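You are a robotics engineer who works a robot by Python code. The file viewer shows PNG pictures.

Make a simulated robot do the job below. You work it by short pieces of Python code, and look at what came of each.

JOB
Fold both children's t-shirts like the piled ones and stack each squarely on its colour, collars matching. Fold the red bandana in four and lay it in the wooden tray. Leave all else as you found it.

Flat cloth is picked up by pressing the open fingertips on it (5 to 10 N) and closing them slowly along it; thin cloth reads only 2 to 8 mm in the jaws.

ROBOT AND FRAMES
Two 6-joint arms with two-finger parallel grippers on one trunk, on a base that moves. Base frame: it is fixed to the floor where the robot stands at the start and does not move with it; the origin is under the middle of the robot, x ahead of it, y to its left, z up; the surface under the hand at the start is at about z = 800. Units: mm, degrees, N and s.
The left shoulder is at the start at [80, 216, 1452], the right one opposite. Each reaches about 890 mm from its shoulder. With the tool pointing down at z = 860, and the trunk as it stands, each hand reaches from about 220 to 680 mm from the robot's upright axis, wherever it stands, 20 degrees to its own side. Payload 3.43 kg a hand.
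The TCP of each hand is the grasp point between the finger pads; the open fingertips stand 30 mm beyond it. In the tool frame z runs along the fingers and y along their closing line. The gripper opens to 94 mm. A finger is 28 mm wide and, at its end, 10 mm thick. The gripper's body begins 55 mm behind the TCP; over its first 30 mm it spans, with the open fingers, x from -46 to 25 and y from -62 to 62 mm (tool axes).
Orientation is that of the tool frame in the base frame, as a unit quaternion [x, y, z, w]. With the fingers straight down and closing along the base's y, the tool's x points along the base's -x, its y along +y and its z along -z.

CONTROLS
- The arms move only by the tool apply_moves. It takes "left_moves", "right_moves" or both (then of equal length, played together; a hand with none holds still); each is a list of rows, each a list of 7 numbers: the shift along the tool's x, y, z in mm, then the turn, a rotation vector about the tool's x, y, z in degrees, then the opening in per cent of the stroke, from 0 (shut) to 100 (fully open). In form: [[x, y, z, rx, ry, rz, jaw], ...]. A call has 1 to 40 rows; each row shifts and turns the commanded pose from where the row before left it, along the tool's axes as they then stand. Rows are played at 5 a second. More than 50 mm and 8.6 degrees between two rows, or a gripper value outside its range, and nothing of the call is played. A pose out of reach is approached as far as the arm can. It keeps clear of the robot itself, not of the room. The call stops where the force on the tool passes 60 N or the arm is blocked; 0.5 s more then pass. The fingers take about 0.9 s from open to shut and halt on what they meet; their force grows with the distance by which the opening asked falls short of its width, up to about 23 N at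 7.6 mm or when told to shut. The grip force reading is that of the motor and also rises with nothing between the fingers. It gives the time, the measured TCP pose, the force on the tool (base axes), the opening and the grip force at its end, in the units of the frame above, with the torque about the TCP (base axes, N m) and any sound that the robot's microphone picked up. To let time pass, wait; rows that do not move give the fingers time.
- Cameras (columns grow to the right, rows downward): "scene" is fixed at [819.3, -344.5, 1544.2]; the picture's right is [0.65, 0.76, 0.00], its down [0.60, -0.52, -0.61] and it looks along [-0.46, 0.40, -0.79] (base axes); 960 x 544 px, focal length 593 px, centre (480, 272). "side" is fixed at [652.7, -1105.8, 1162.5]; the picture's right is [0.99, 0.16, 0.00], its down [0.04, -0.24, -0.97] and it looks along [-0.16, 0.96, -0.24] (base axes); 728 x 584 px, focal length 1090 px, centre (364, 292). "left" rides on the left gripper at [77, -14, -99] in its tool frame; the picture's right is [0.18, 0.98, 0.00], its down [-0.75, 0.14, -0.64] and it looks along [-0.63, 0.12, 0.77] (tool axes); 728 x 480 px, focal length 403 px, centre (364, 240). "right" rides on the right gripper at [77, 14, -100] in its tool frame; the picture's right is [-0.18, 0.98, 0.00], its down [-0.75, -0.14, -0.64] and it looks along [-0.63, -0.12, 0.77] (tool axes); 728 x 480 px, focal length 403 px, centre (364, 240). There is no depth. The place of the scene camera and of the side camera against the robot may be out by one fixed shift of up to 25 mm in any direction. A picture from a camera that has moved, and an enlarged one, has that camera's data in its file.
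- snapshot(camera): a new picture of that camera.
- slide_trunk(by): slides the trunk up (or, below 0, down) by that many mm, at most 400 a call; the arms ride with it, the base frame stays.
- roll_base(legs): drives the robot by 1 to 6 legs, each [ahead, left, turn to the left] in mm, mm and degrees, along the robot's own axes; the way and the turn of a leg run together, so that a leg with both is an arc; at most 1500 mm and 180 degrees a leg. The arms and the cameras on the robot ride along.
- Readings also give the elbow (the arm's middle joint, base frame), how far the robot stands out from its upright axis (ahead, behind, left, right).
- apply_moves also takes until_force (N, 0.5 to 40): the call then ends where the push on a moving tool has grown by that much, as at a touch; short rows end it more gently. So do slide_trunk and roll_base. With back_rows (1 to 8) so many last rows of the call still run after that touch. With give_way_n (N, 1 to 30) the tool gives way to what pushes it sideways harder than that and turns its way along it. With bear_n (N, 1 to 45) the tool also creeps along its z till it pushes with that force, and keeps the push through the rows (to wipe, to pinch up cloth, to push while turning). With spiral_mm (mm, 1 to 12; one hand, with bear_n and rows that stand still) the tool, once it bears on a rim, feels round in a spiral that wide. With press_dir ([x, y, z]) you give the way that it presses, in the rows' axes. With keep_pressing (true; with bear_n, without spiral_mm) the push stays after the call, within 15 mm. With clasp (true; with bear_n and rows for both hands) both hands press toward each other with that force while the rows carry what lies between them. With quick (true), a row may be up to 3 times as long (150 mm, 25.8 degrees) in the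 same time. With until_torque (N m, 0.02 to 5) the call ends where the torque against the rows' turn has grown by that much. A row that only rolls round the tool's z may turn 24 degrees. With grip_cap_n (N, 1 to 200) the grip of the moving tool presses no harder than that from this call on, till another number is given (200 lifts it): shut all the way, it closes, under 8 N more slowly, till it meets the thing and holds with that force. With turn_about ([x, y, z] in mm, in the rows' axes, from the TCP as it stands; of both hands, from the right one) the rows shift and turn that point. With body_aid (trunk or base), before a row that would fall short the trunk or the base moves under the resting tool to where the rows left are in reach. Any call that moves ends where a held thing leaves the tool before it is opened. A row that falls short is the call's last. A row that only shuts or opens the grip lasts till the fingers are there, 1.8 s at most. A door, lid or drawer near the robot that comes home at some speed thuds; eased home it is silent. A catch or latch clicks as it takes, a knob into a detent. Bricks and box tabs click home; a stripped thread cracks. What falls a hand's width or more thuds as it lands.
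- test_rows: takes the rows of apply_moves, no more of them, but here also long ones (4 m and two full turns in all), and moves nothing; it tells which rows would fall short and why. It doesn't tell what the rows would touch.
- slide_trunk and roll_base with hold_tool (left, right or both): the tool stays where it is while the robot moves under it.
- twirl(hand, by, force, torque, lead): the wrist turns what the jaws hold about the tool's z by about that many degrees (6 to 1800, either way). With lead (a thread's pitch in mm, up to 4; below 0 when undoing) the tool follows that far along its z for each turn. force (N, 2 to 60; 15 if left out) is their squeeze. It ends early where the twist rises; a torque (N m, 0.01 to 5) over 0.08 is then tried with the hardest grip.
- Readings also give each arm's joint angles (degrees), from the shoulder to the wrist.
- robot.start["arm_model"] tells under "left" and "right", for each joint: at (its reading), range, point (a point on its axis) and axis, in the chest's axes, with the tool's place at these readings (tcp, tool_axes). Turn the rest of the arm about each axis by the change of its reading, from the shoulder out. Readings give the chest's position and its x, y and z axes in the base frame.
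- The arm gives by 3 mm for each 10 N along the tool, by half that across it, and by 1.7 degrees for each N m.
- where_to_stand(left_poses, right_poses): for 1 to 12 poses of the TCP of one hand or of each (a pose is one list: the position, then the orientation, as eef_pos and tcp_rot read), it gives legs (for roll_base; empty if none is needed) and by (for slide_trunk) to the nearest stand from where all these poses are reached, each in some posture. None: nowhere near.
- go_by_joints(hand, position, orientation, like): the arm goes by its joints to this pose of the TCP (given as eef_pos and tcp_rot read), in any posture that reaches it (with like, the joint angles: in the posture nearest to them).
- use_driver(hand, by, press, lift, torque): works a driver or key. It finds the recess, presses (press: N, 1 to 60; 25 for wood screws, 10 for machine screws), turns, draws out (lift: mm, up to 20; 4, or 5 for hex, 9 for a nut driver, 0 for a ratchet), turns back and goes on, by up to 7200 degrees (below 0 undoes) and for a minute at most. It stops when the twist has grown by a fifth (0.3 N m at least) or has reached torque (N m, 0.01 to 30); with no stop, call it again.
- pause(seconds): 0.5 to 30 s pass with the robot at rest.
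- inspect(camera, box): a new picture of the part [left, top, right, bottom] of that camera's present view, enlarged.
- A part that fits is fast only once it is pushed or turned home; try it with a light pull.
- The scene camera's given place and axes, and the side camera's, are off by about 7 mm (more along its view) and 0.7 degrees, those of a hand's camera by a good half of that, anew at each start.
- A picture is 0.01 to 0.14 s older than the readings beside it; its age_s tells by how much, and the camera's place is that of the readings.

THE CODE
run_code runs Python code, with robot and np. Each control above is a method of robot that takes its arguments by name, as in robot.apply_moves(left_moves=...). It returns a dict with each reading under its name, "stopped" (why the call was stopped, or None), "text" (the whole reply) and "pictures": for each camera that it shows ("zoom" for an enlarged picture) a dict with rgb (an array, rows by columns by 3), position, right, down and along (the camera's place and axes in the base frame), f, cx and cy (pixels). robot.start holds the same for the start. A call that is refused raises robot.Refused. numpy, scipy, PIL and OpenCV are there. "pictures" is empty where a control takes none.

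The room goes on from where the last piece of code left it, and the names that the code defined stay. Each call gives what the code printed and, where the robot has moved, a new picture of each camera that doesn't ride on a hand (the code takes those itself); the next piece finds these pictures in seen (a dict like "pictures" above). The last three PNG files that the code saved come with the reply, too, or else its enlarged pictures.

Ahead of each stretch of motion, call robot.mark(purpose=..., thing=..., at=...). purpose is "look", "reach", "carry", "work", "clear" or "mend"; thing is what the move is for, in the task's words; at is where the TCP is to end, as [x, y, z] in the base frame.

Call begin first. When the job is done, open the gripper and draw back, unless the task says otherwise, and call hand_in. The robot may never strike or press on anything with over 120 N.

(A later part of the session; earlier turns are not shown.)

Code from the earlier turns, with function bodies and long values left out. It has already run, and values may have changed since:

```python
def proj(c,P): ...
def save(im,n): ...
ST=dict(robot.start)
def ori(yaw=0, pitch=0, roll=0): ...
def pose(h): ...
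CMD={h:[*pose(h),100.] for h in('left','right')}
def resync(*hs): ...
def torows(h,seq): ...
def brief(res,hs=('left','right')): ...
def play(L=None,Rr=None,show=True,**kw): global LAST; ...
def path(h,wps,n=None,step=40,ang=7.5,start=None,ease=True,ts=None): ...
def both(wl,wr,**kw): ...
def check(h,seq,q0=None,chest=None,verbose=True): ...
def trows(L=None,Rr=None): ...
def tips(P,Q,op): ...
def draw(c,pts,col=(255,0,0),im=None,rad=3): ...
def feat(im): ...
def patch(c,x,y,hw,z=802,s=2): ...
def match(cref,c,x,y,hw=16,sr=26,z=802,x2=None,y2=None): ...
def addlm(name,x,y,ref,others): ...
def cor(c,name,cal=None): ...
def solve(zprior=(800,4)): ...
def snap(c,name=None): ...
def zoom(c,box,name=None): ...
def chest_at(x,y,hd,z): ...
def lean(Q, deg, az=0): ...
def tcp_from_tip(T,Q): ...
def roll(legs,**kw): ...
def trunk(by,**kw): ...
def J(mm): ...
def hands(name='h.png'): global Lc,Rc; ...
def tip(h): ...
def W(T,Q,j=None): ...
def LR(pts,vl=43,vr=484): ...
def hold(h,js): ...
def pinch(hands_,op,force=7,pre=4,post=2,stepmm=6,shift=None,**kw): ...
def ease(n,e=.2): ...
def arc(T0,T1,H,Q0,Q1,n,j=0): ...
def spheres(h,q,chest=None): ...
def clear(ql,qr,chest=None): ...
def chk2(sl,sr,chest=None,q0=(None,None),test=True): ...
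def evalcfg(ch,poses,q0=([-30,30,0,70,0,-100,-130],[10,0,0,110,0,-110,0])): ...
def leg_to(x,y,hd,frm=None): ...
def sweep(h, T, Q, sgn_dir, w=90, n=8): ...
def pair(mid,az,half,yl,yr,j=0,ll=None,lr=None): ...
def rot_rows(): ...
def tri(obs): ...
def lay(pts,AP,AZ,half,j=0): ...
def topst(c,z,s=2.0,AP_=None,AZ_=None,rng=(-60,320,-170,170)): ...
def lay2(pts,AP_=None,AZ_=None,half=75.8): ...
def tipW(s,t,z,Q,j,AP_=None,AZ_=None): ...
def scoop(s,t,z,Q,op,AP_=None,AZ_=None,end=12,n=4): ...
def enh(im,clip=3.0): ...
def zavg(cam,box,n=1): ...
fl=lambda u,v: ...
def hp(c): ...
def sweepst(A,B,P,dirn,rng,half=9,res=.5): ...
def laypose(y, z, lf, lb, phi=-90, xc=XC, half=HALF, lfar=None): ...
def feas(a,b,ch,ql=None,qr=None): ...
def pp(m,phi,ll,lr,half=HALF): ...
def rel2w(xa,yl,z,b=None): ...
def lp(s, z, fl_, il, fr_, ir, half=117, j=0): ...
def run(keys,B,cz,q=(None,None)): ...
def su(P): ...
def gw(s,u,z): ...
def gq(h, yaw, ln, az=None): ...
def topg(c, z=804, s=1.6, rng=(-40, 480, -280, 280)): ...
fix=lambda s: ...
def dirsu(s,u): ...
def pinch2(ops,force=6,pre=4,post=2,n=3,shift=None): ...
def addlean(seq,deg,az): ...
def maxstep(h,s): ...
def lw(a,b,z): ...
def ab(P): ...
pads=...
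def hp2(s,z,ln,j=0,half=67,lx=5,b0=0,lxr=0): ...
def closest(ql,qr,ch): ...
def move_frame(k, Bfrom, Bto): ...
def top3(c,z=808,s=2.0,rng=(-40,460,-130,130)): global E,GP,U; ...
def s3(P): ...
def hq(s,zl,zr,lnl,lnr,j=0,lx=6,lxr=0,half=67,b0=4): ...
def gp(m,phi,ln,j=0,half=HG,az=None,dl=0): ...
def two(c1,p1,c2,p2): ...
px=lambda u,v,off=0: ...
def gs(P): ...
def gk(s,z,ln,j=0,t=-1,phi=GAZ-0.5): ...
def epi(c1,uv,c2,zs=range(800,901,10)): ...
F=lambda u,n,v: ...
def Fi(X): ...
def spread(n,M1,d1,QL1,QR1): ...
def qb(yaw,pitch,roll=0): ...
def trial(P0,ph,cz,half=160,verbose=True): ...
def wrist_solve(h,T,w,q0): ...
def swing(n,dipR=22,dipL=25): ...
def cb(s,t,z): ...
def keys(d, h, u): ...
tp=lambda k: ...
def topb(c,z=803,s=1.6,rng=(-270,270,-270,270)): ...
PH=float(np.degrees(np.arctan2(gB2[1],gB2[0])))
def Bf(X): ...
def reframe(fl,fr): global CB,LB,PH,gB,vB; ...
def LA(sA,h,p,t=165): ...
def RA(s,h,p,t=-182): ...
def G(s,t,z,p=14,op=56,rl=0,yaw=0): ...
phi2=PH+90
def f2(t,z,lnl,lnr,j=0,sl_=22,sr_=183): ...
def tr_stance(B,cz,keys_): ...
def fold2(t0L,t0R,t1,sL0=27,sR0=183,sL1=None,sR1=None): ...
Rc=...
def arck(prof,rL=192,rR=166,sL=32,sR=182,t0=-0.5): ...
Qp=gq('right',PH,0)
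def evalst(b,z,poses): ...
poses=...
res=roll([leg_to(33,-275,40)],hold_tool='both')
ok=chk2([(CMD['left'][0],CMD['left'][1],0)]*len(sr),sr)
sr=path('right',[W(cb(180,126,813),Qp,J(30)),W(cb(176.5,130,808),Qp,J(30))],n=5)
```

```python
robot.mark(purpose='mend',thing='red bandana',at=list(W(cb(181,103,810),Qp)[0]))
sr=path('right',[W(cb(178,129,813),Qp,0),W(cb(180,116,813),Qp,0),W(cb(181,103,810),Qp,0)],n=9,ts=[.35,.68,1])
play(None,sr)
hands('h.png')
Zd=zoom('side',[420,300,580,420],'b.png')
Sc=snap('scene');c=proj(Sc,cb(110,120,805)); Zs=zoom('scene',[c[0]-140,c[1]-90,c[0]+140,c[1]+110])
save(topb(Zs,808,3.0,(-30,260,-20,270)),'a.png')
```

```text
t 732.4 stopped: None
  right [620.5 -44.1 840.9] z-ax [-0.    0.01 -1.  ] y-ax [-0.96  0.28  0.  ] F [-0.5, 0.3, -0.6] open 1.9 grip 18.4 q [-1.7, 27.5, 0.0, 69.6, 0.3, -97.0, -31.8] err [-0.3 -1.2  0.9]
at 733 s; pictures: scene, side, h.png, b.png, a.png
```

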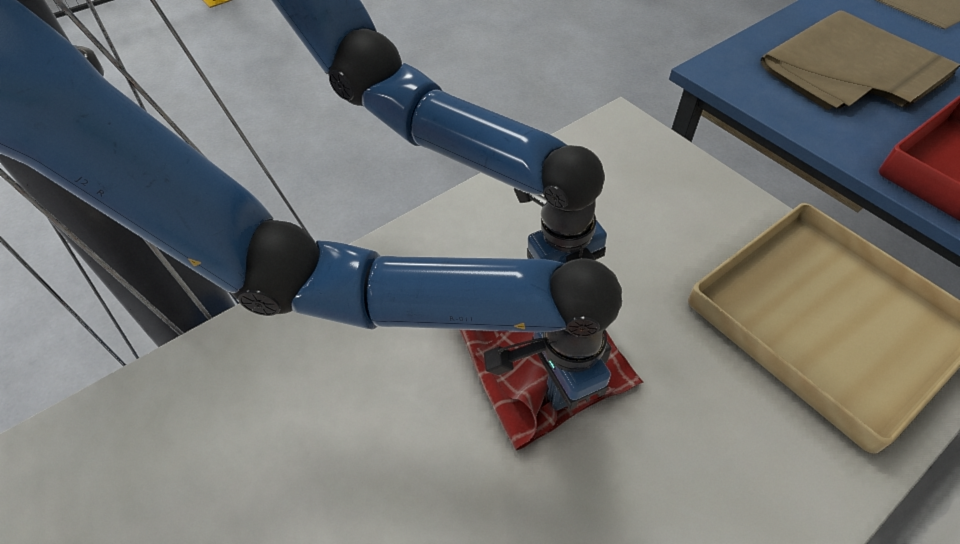

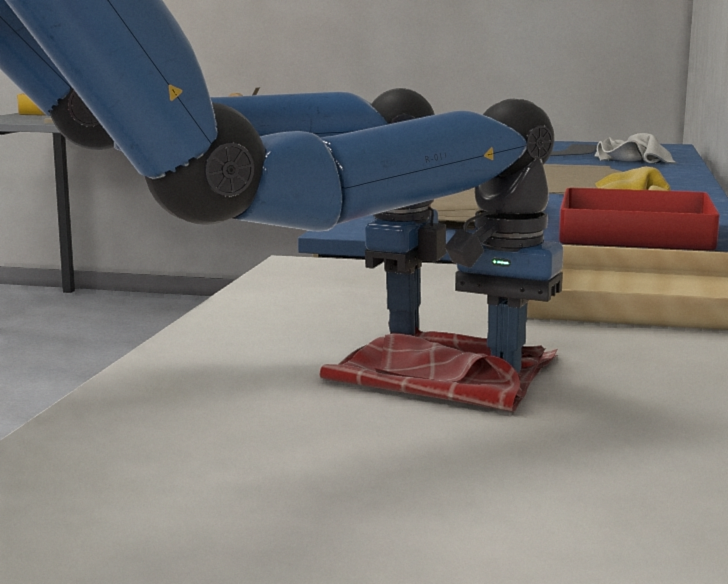

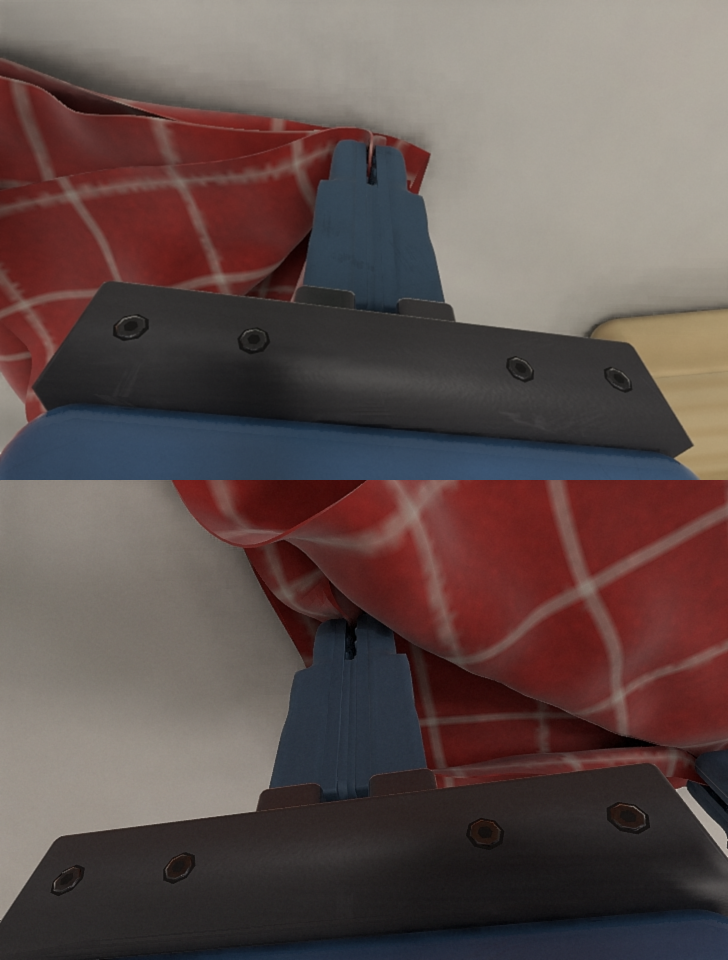

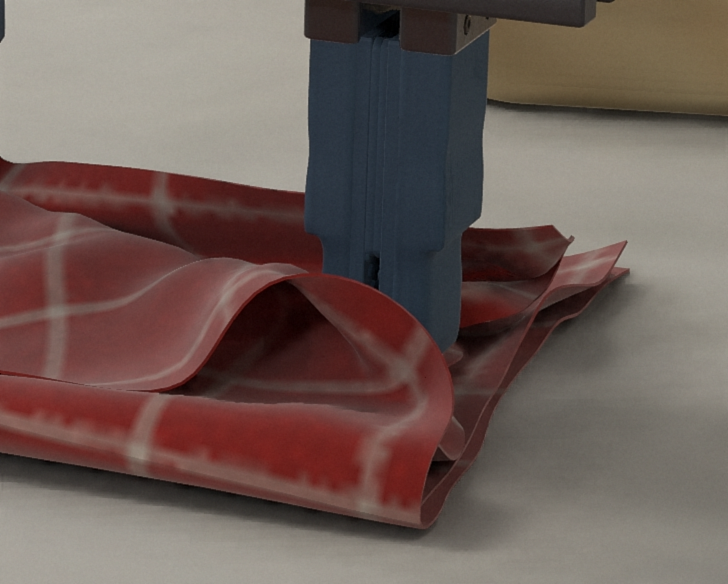

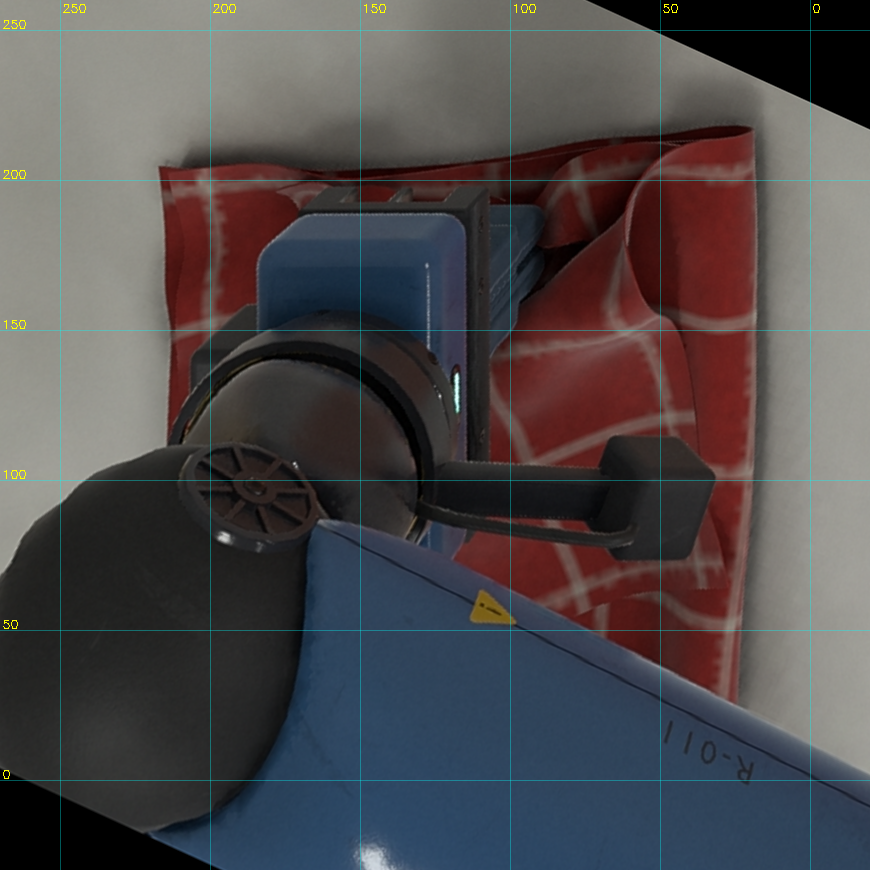

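```python
resync()
robot.mark(purpose='mend',thing='red bandana',at=list(W(cb(185,150,875),gq('right',50,0))[0]))
sr=path('right',[W(cb(181,102,802.5),Qp,0)],n=3)
sr+=[W(cb(181+0.1*w,102,802.5),Qp,J(w)) for w in (10,18,26,30,30,30)]
sr+=path('right',[W(cb(186,106,822),Qp,J(30)),W(cb(187,125,860),gq('right',PH+30,0),J(30)),W(cb(185,150,875),gq('right',phi2,0),J(30))],start=sr[-1],step=25,ts=[.2,.5,1])
ok=chk2([(CMD['left'][0],CMD['left'][1],0)]*len(sr),sr)
if ok:
    play(None,sr)
hands('h.png')
Zd=zoom('side',[420,300,580,420],'b.png')
save(topb(Rc,808,3.0,(-30,260,-20,270)),'a.png')
```

```text
left n 25 worst 0.0 min [-27.  35.   0.  58.  -3. -90. -30.] max [-27.  35.   0.  58.  -3. -90. -30.] maxstep 0.0
right n 25 worst 0.0 min [  -4.   28.    0.   65.    0. -103. -119.] max [ -2.  37.   0.  70.   0. -95. -32.] maxstep 8.1
clearance min 61 at 24 end 61
every row is in reach
t 738.4 stopped: None
  right [637.6   1.8 904.2] z-ax [-0.   -0.01 -1.  ] y-ax [-0.28 -0.96  0.01] F [-0.1, 0.1, -1.5] open 29.4 grip 0.0 q [-4.2, 36.8, 0.0, 65.2, -0.2, -102.2, -119.4] err [-0.5  0.8 -0.8]
at 738 s; pictures: scene, side, h.png, b.png, a.png
```

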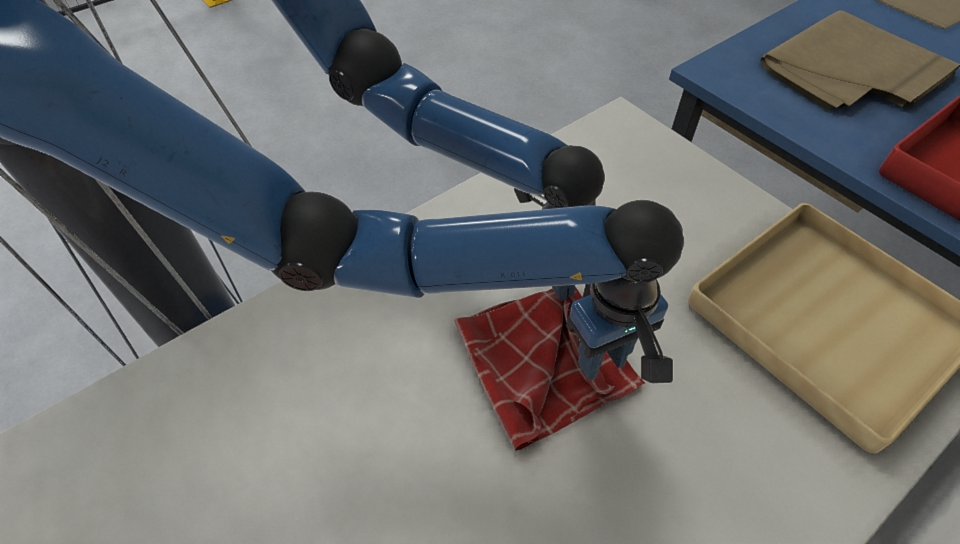

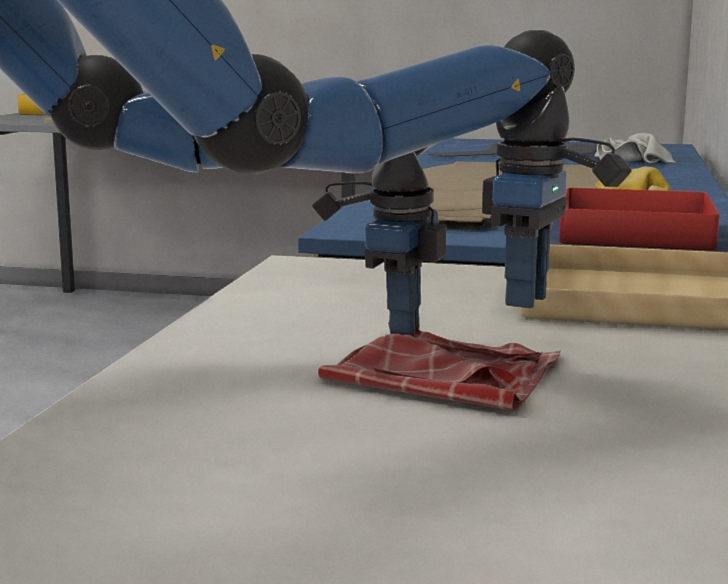

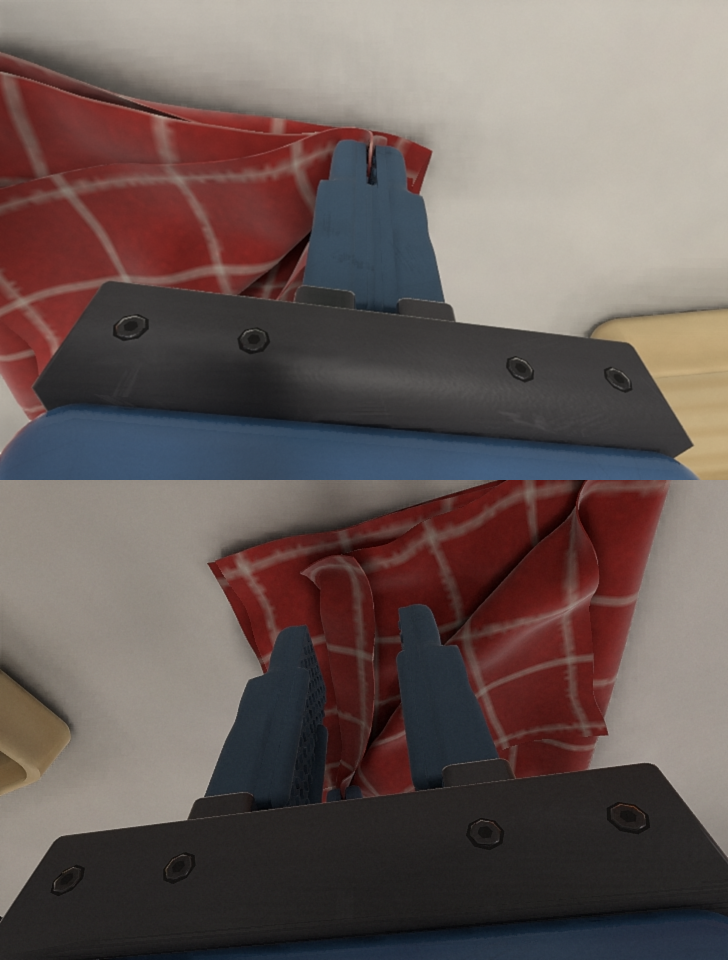

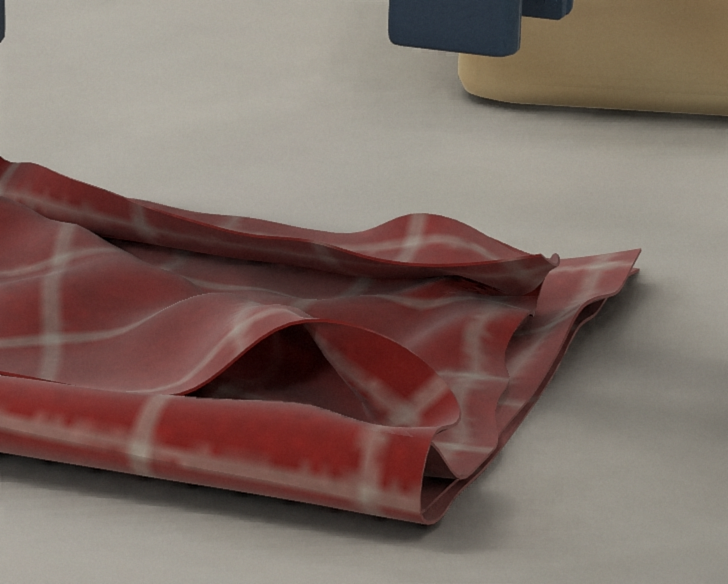

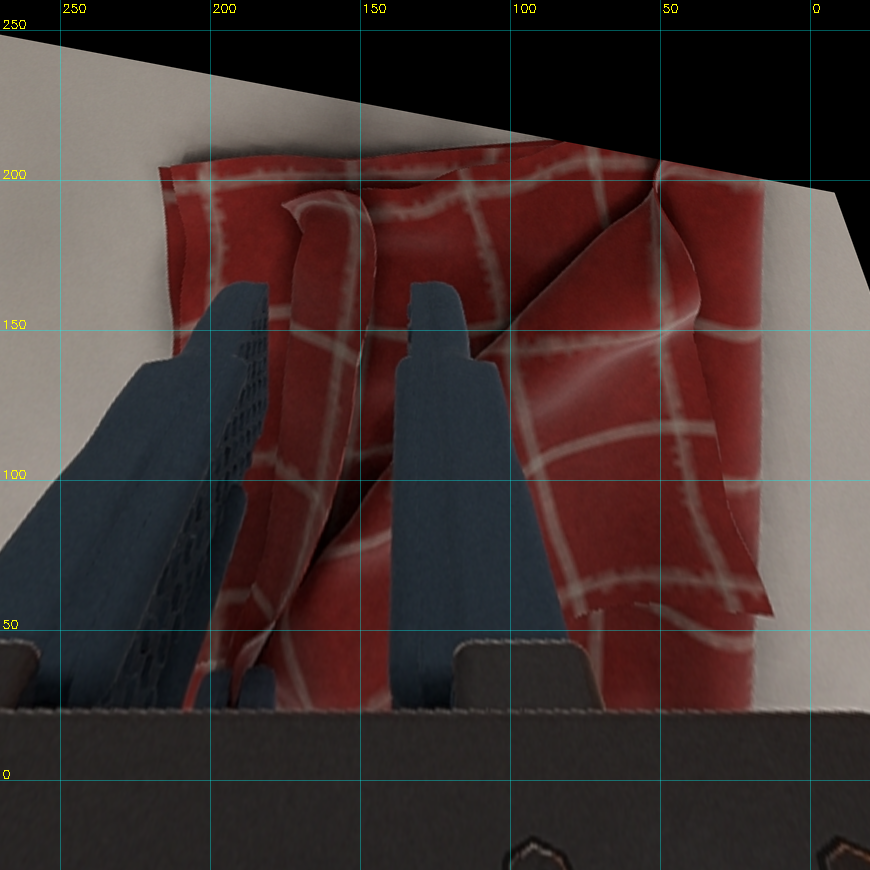

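```python
resync()
def spread(h,Prear,az,ln,ws):
    Q=gq(h,az,ln); a=np.radians(az); l=np.radians(ln)
    u=np.array([np.cos(a)*np.cos(l),np.sin(a)*np.cos(l),np.sin(l)])
    return [W(Prear+u*(w/2+5),Q,J(w)) for w in ws]
Pr=cb(171,119,802.2)
sw=spread('right',Pr,68,2.0,[0,5,13,22,32,42,52,62,72,80,86,86])
e=sw[0]
sr=path('right',[(e[0]+[0,0,22],e[1],0),(e[0],e[1],0)],n=8,ts=[.6,1])
sr=[(p,q,(0 if i>0 else J(15))) for i,(p,q,j) in enumerate(sr)]
up=path('right',[(sw[-1][0]+[0,0,22],sw[-1][1],J(86)),W(cb(165,125,880),gq('right',55,0),J(50))],start=sw[-1],step=25,ts=[.35,1])
ok=chk2([(CMD['left'][0],CMD['left'][1],0)]*len(sr+sw+up),sr+sw+up)
if ok:
    robot.mark(purpose='mend',thing='red bandana',at=list(sw[-1][0]))
    play(None,sr)
    print(Bf(tip('right')))
    Zd=zoom('side',[420,300,580,420],'b.png'); hands('h.png')
```

```text
left n 26 worst 0.0 min [-27.  35.   0.  58.  -3. -90. -30.] max [-27.  35.   0.  58.  -3. -90. -30.] maxstep 0.0
right n 26 worst 0.0 min [  -5.   29.    0.   51.   -0. -107. -119.] max [  -4.   38.    0.   76.    1.  -87. -101.] maxstep 7.7
clearance min 38 at 20 end 49
every row is in reach
t 740.2 stopped: None
  right [617.9 -21.1 833. ] z-ax [ 0.01  0.04 -1.  ] y-ax [-0.37 -0.93 -0.04] F [-0.1, 0.7, -0.6] open 0.0 grip 18.0 q [-3.5, 28.9, 0.0, 65.9, 1.0, -92.8, -114.5] err [ 0.6 -0.   0.6]
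[172.  124.2 803. ]
at 740 s; pictures: scene, side, b.png, h.png
```

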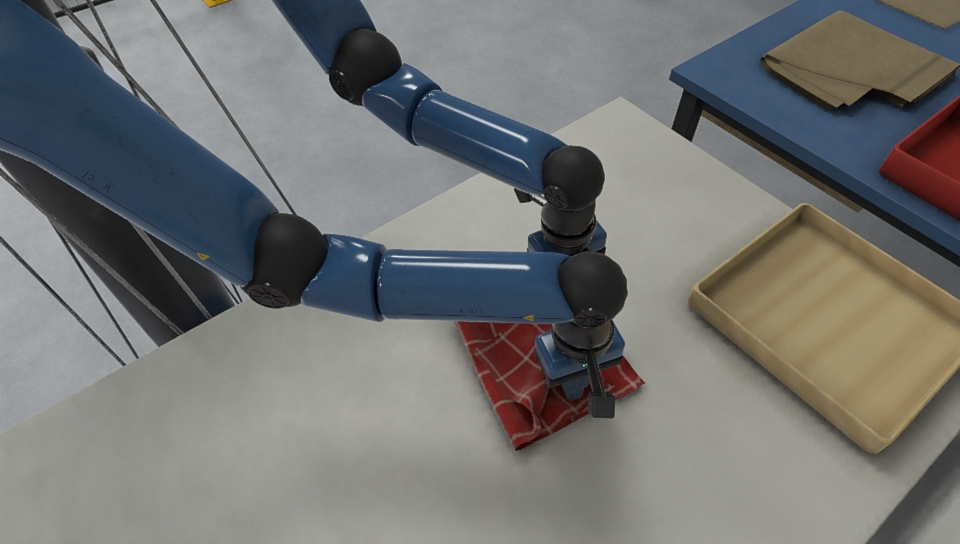

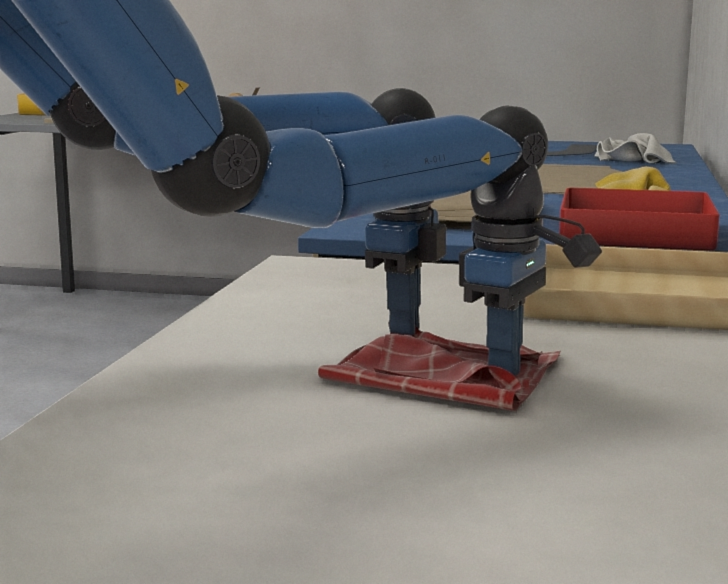

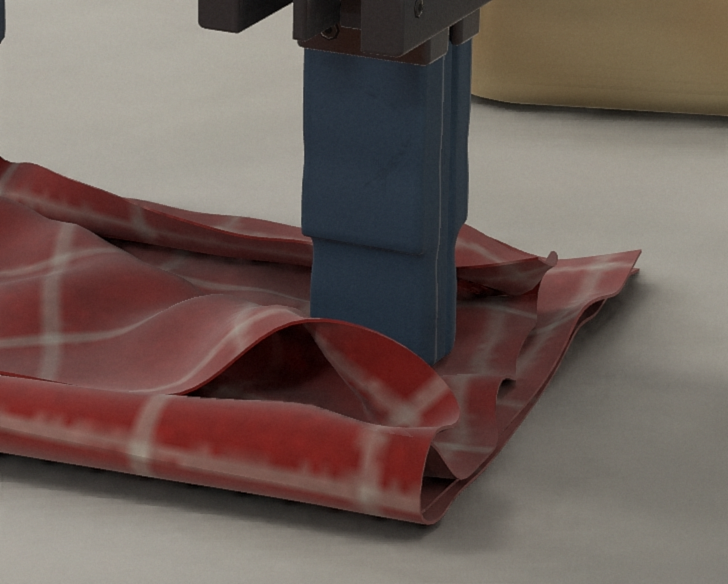

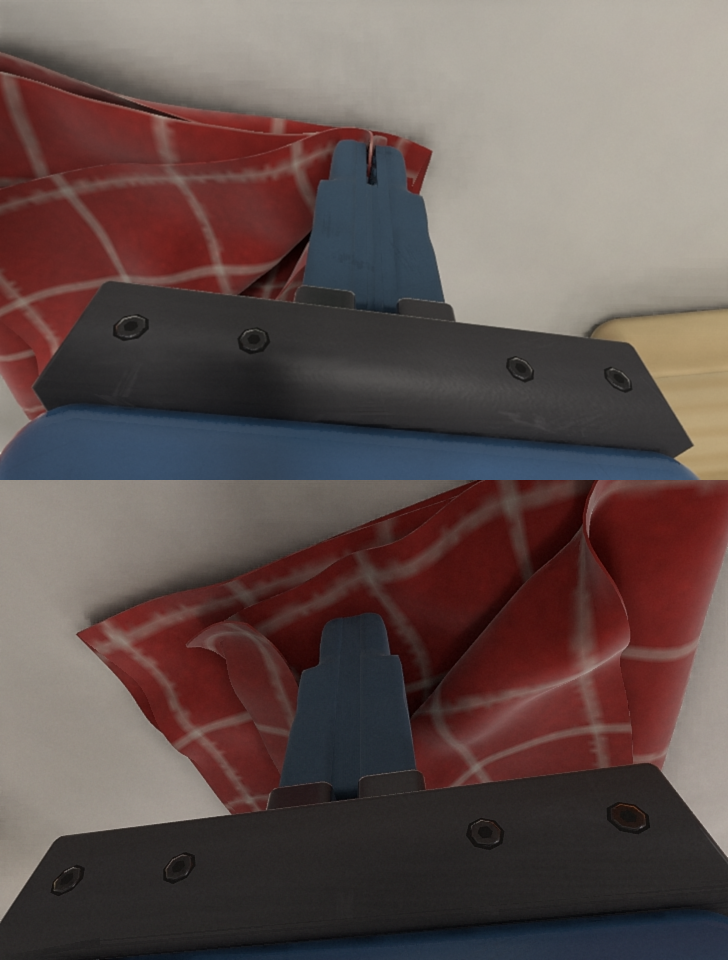

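```python
Pr=cb(171,119,800.2)
sw=spread('right',Pr,68,2.2,[0,0,6,14,23,32,42,52,62,72,80,86,86])
play(None,sw)
print(Bf(tip('right')))
Zd=zoom('side',[420,300,580,420],'b.png'); hands('h.png')
```

```text
t 743.0 stopped: None
  right [633.4  18.3 833.7] z-ax [ 0.02  0.03 -1.  ] y-ax [-0.37 -0.93 -0.04] F [0.1, -1.4, 2.6] open 85.8 grip 0.7 q [-5.5, 37.3, 0.0, 51.5, 0.5, -86.8, -112.8] err [ 0.  -0.4  1.7]
[175.8 166.3 803.7]
at 743 s; pictures: scene, side, b.png, h.png
```

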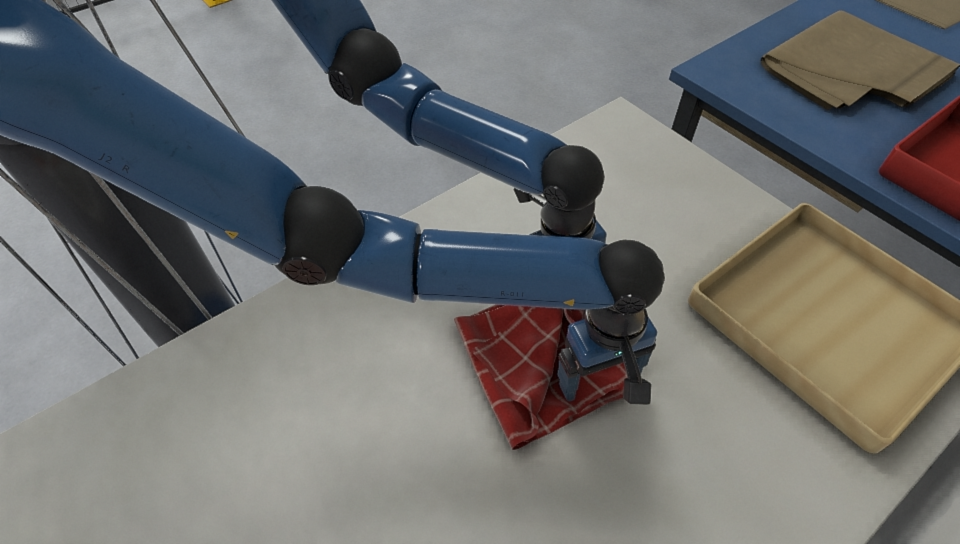

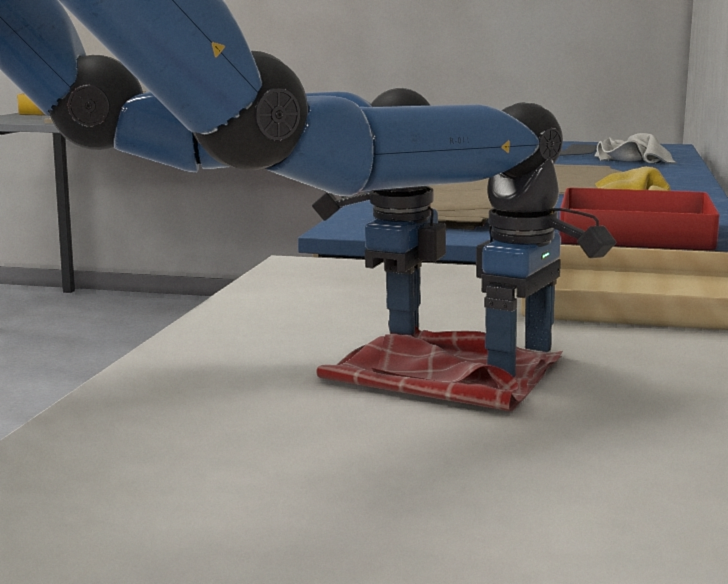

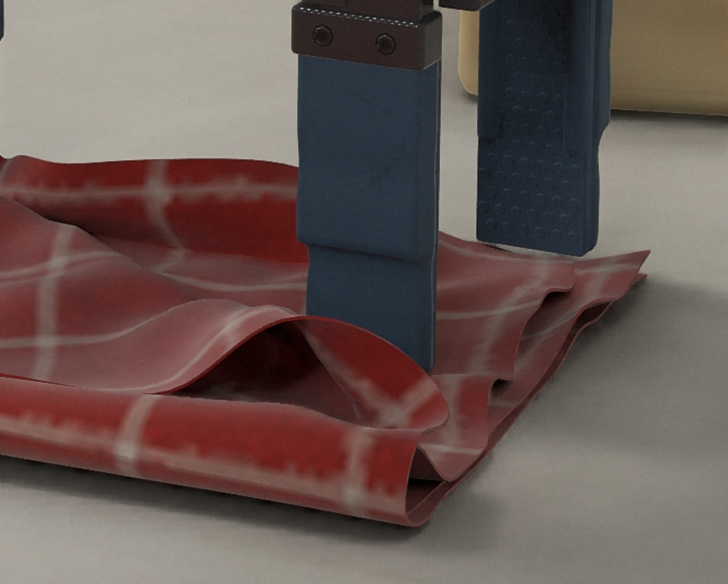

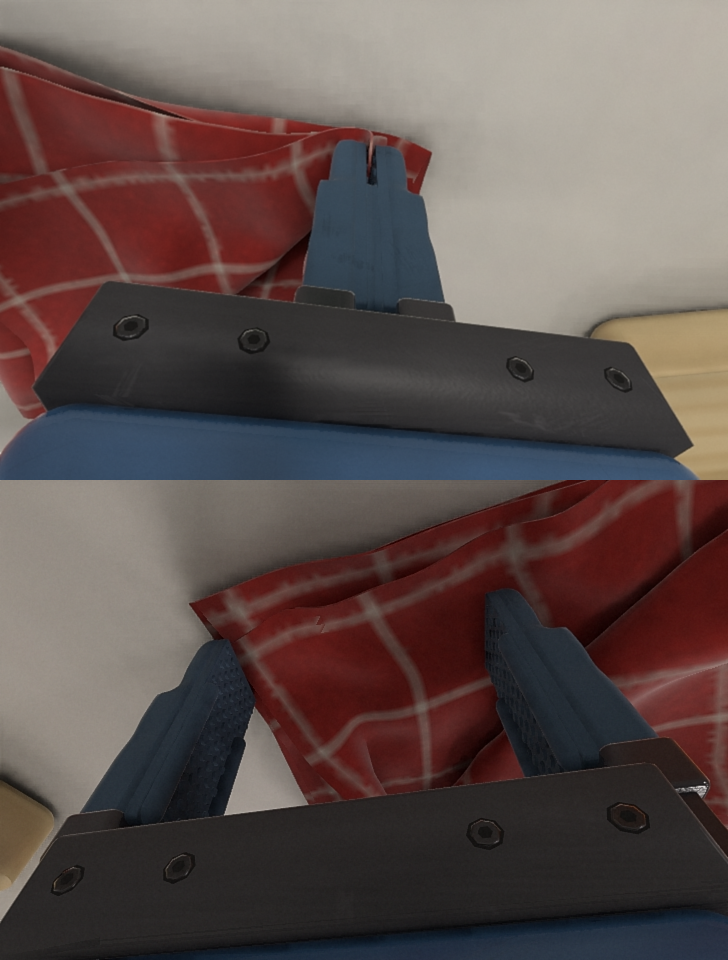

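```python
Zd=zoom('side',[335,340,455,410],'b.png')
Sc=snap('scene');c=proj(Sc,cb(80,40,815)); Zs=zoom('scene',[c[0]-55,c[1]-35,c[0]+55,c[1]+35],'a.png')
save(topb(Rc,805,3.0,(-30,260,-20,270)),'c.png')
```

```text
at 743 s; pictures: b.png, a.png, c.png
```

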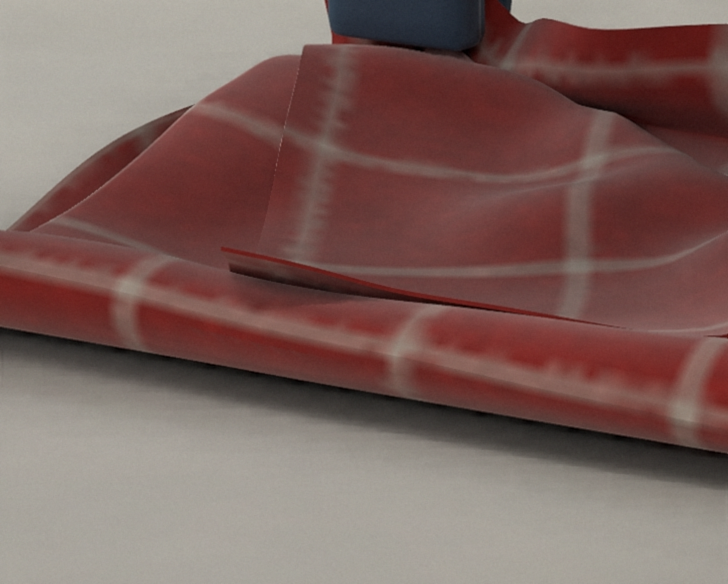

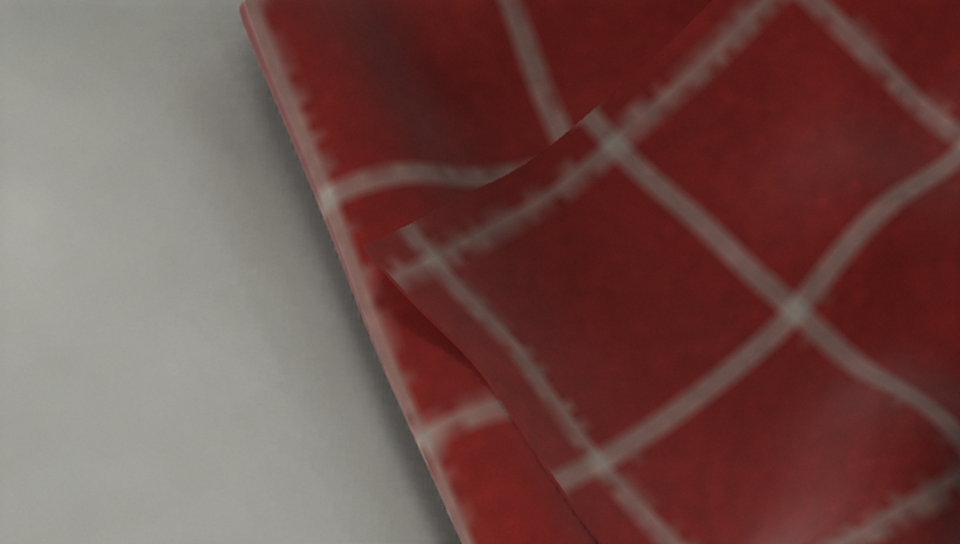

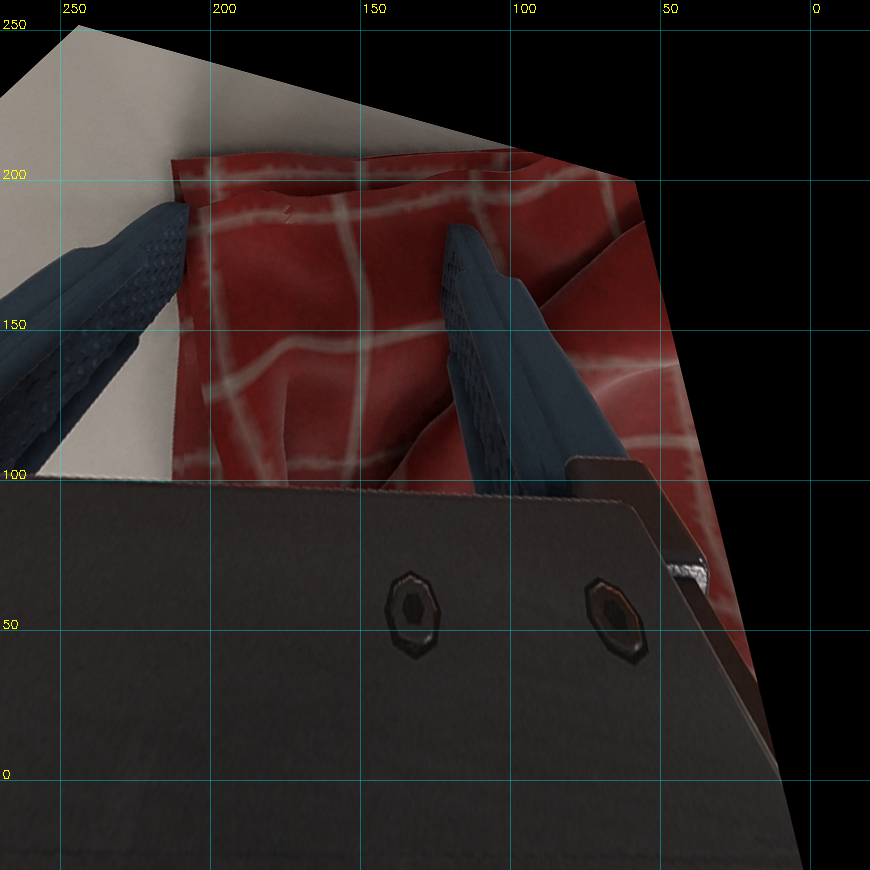

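```python
X,r=tri([(Zd,(221,248)),(Zs,(367,243))]); print('corner',Bf(X),r)
X,r=tri([(Zd,(300,268)),(Zs,(432,260))]); print('cross0',Bf(X),r)
X,r=tri([(Zd,(577,268)),(Zs,(797,308))]); print('cross11',Bf(X),r)
X,r=tri([(Zd,(325,152)),(Zs,(615,143))]); print('cross10',Bf(X),r)
X,r=tri([(Zd,(133,283)),(Zs,(326,195))]); print('loop a',Bf(X),r)
X,r=tri([(Zd,(400,348)),(Zs,(422,440))]); print('loop b',Bf(X),r)
X,r=tri([(Zd,(572,320)),(Zs,(556,478))]); print('edge 57',Bf(X),r)
```

```text
corner [ 69.2  22.9 822.3] [0.1 0.1]
cross0 [ 76.7  33.2 817.9] [1.7 1.7]
cross11 [103.7  91.5 804.2] [0. 0.]
cross10 [ 67.9  70.6 824.6] [2.1 2.1]
loop a [ 53.3  22.  814.5] [0.3 0.3]
loop b [103.4  18.  811.9] [0.1 0.1]
edge 57 [123.6  35.6 815.4] [2.1 2.1]
at 743 s; pictures: none, as the robot has not moved
```

```python
resync()
Qf=gq('right',40,0)
Tf=cb(91,57,0)
sr=path('right',[(CMD['right'][0]+[0,0,24],CMD['right'][1],J(80)),W(cb(140,105,856),gq('right',54,1),J(45)),W(cb(95,61,845),Qf,J(30)),W(cb(91,57,826),Qf,J(30))],step=25,ts=[.22,.55,.84,1])
L0=[(CMD['left'][0],CMD['left'][1],0)]
ok=chk2(L0*len(sr),sr)
arcw=[W(cb(100,70,835),gq('right',39,8),0),W(cb(118,97,856),gq('right',37,18),0),W(cb(142,135,848),gq('right',34,26),0),W(cb(161,162,828),gq('right',31,28),0),W(cb(170,176,814),gq('right',30,26),0)]
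sa=path('right',arcw,start=W(cb(94,62,805),Qf,0),step=14)
chk2(L0*len(sa),sa,q0=chk2.q,test=False)
Zs2=zoom('scene',[c[0]-70,c[1]-60,c[0]+90,c[1]+35]); save(pads(Zs2,cb(91,57,812),Qf,30),'a.png')
```

```text
left n 12 worst 0.0 min [-27.  35.   0.  58.  -3. -90. -30.] max [-27.  35.   0.  58.  -3. -90. -30.] maxstep 0.0
right n 12 worst 0.0 min [  -9.   14.    0.   52.    0. -110. -113.] max [ -5.  37.   0.  94.   1. -87. -81.] maxstep 9.1
clearance min 28 at 11 end 28
every row is in reach
left n 13 worst 0.0 min [-27.  35.   0.  58.  -3. -90. -30.] max [-27.  35.   0.  58.  -3. -90. -30.] maxstep 0.0
right n 13 worst 0.0 min [ -10.   11.    0.   76.   -9. -103.  -81.] max [ -9.  21.   0. 100.  -0. -73. -69.] maxstep 4.6
clearance min -1 at 12 end -1
at 743 s; pictures: scene, side, a.png
```

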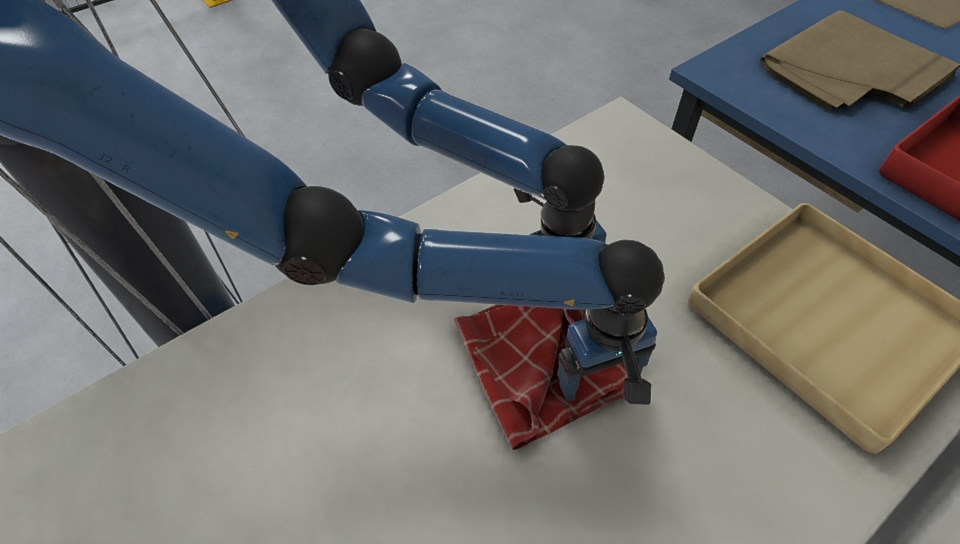

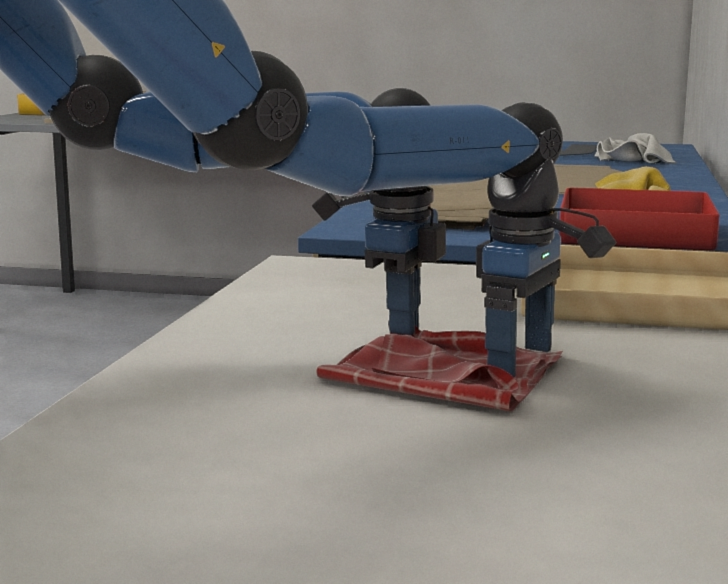

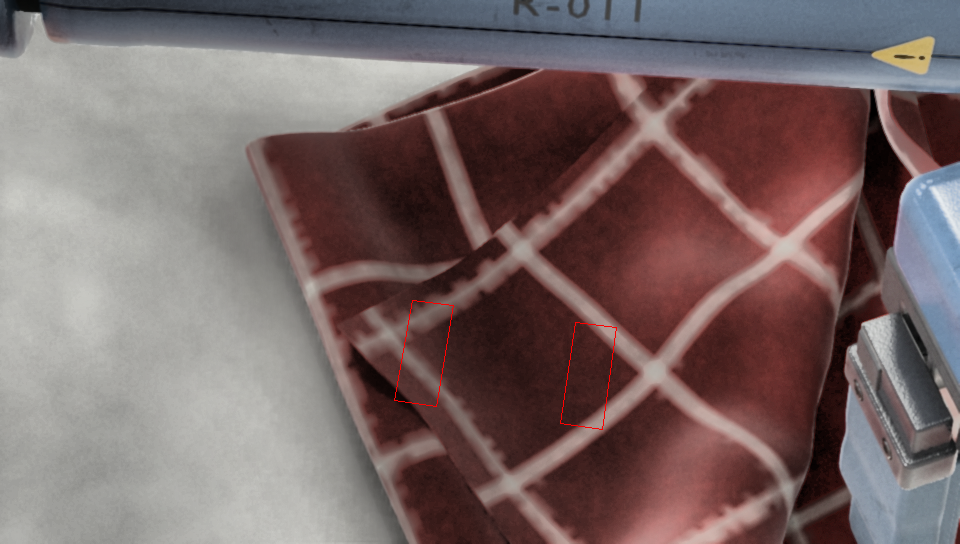

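```python
arcw=[W(cb(100,70,835),gq('right',39,6,az=70),0),W(cb(118,97,856),gq('right',37,13,az=73),0),W(cb(142,135,848),gq('right',35,18,az=73),0),W(cb(161,162,828),gq('right',33,18,az=73),0),W(cb(170,176,815),gq('right',32,15,az=73),0)]
sa=path('right',arcw,start=W(cb(94,62,805),Qf,0),step=14)
chk2(L0*len(sa),sa,test=False)
sr=path('right',[(CMD['right'][0]+[0,0,26],CMD['right'][1],J(80)),W(cb(140,105,856),gq('right',54,1),J(45)),W(cb(96,63,845),Qf,J(30)),W(cb(92,59,809),Qf,J(30))],step=22,ts=[.2,.48,.72,1])
ok=chk2(L0*len(sr),sr)
if ok:
    robot.mark(purpose='mend',thing='red bandana',at=list(sr[-1][0]))
    play(None,sr)
    Zd=zoom('side',[320,310,480,420],'b.png'); hands('h.png')
```

```text
left n 13 worst 0.0 min [-27.  35.   0.  58.  -3. -90. -30.] max [-27.  35.   0.  58.  -3. -90. -30.] maxstep 0.0
right n 13 worst 0.0 min [  -8.   13.    0.   67.    0. -103.  -81.] max [ -3.  29.   0.  96.   9. -82. -79.] maxstep 5.9
clearance min 28 at 0 end 43
left n 15 worst 0.0 min [-27.  35.   0.  58.  -3. -90. -30.] max [-27.  35.   0.  58.  -3. -90. -30.] maxstep 0.0
right n 15 worst 0.0 min [  -9.   14.    0.   52.    0. -109. -113.] max [ -5.  37.   0.  93.   1. -87. -81.] maxstep 8.4
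clearance min 26 at 13 end 26
every row is in reach
t 746.7 stopped: None
  right [523.2 -59.2 837. ] z-ax [-0.    0.01 -1.  ] y-ax [-0.77 -0.64 -0.  ] F [-0.8, -0.4, 0.7] open 28.8 grip 0.0 q [-8.6, 13.8, 0.0, 89.6, 0.3, -103.1, -81.4] err [ 0.2  0.5 -2. ]
at 747 s; pictures: scene, side, b.png, h.png
```

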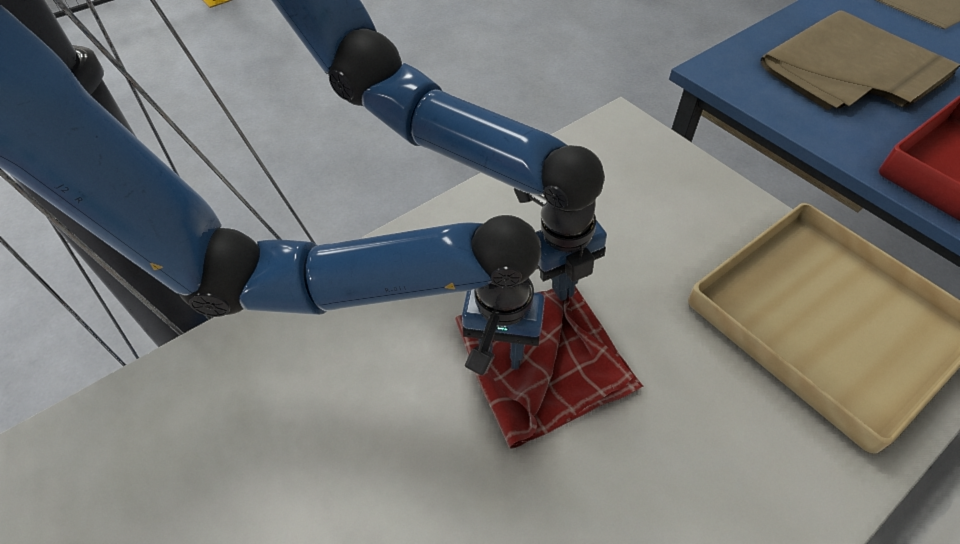

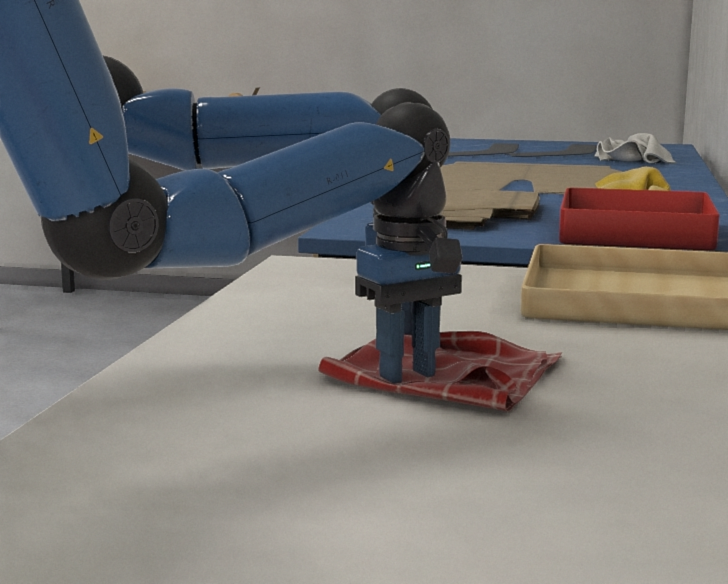

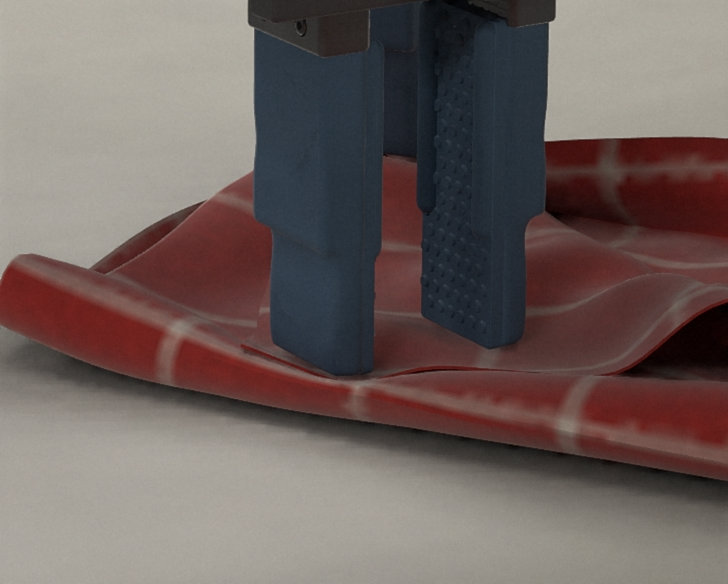

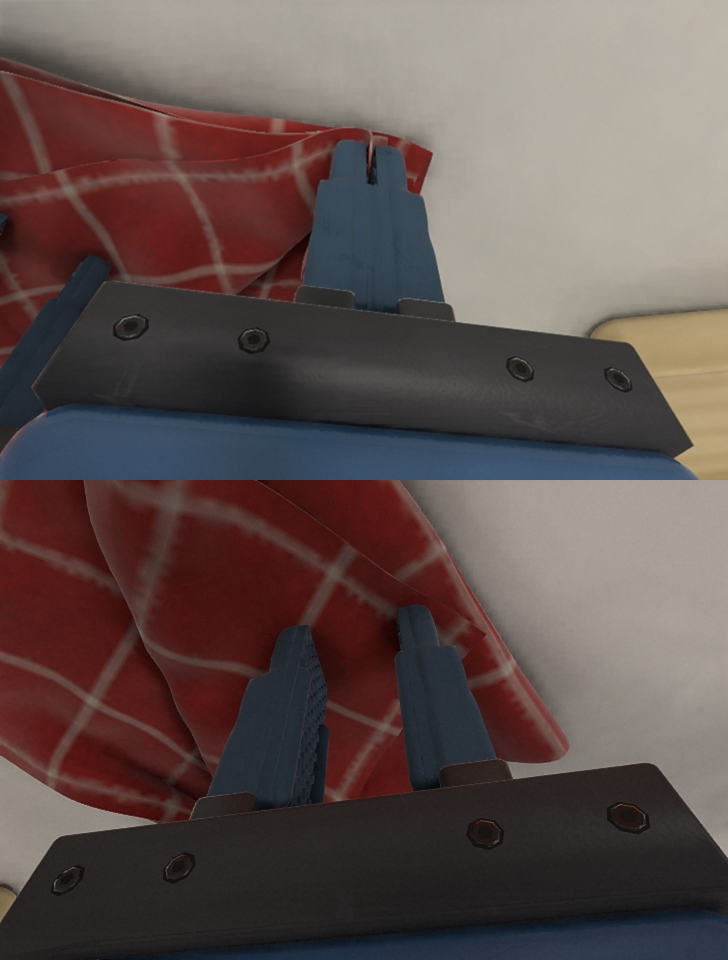

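```python
u40=np.array([np.cos(np.radians(40)),np.sin(np.radians(40)),0])
pinch2({'right':30},force=6,pre=3,post=2,n=3,shift={'right':u40*3})
print(Bf(tip('right')))
if ST['right_opening']>0.8:
    sr=path('right',[W(cb(97,66,818),gq('right',40,2,az=70),0),W(cb(102,73,834),gq('right',39,6,az=70),0)],n=5)
    play(None,sr)
Zd=zoom('side',[320,300,480,420],'b.png'); hands('h.png')
```

```text
t 749.5 stopped: None
  right [525.4 -56.7 832.6] z-ax [ 0.  0. -1.] y-ax [-0.77 -0.64 -0.  ] F [-1.2, -1.8, 6.7] open 1.9 grip 23.2 q [-8.7, 14.5, 0.0, 87.8, 0.1, -102.2, -81.3] err [ 0.1  1.  -6.4]
[ 93.5  62.6 802.6]
t 750.8 stopped: None
  right [536.1 -52.9 864.3] z-ax [ 0.03  0.1  -0.99] y-ax [-0.77 -0.63 -0.09] F [-1.0, -1.7, -1.3] open 1.9 grip 22.5 q [-6.8, 13.6, 0.0, 94.7, 2.9, -102.6, -81.8] err [ 0.6 -0.8  0.5]
at 751 s; pictures: scene, side, b.png, h.png
```

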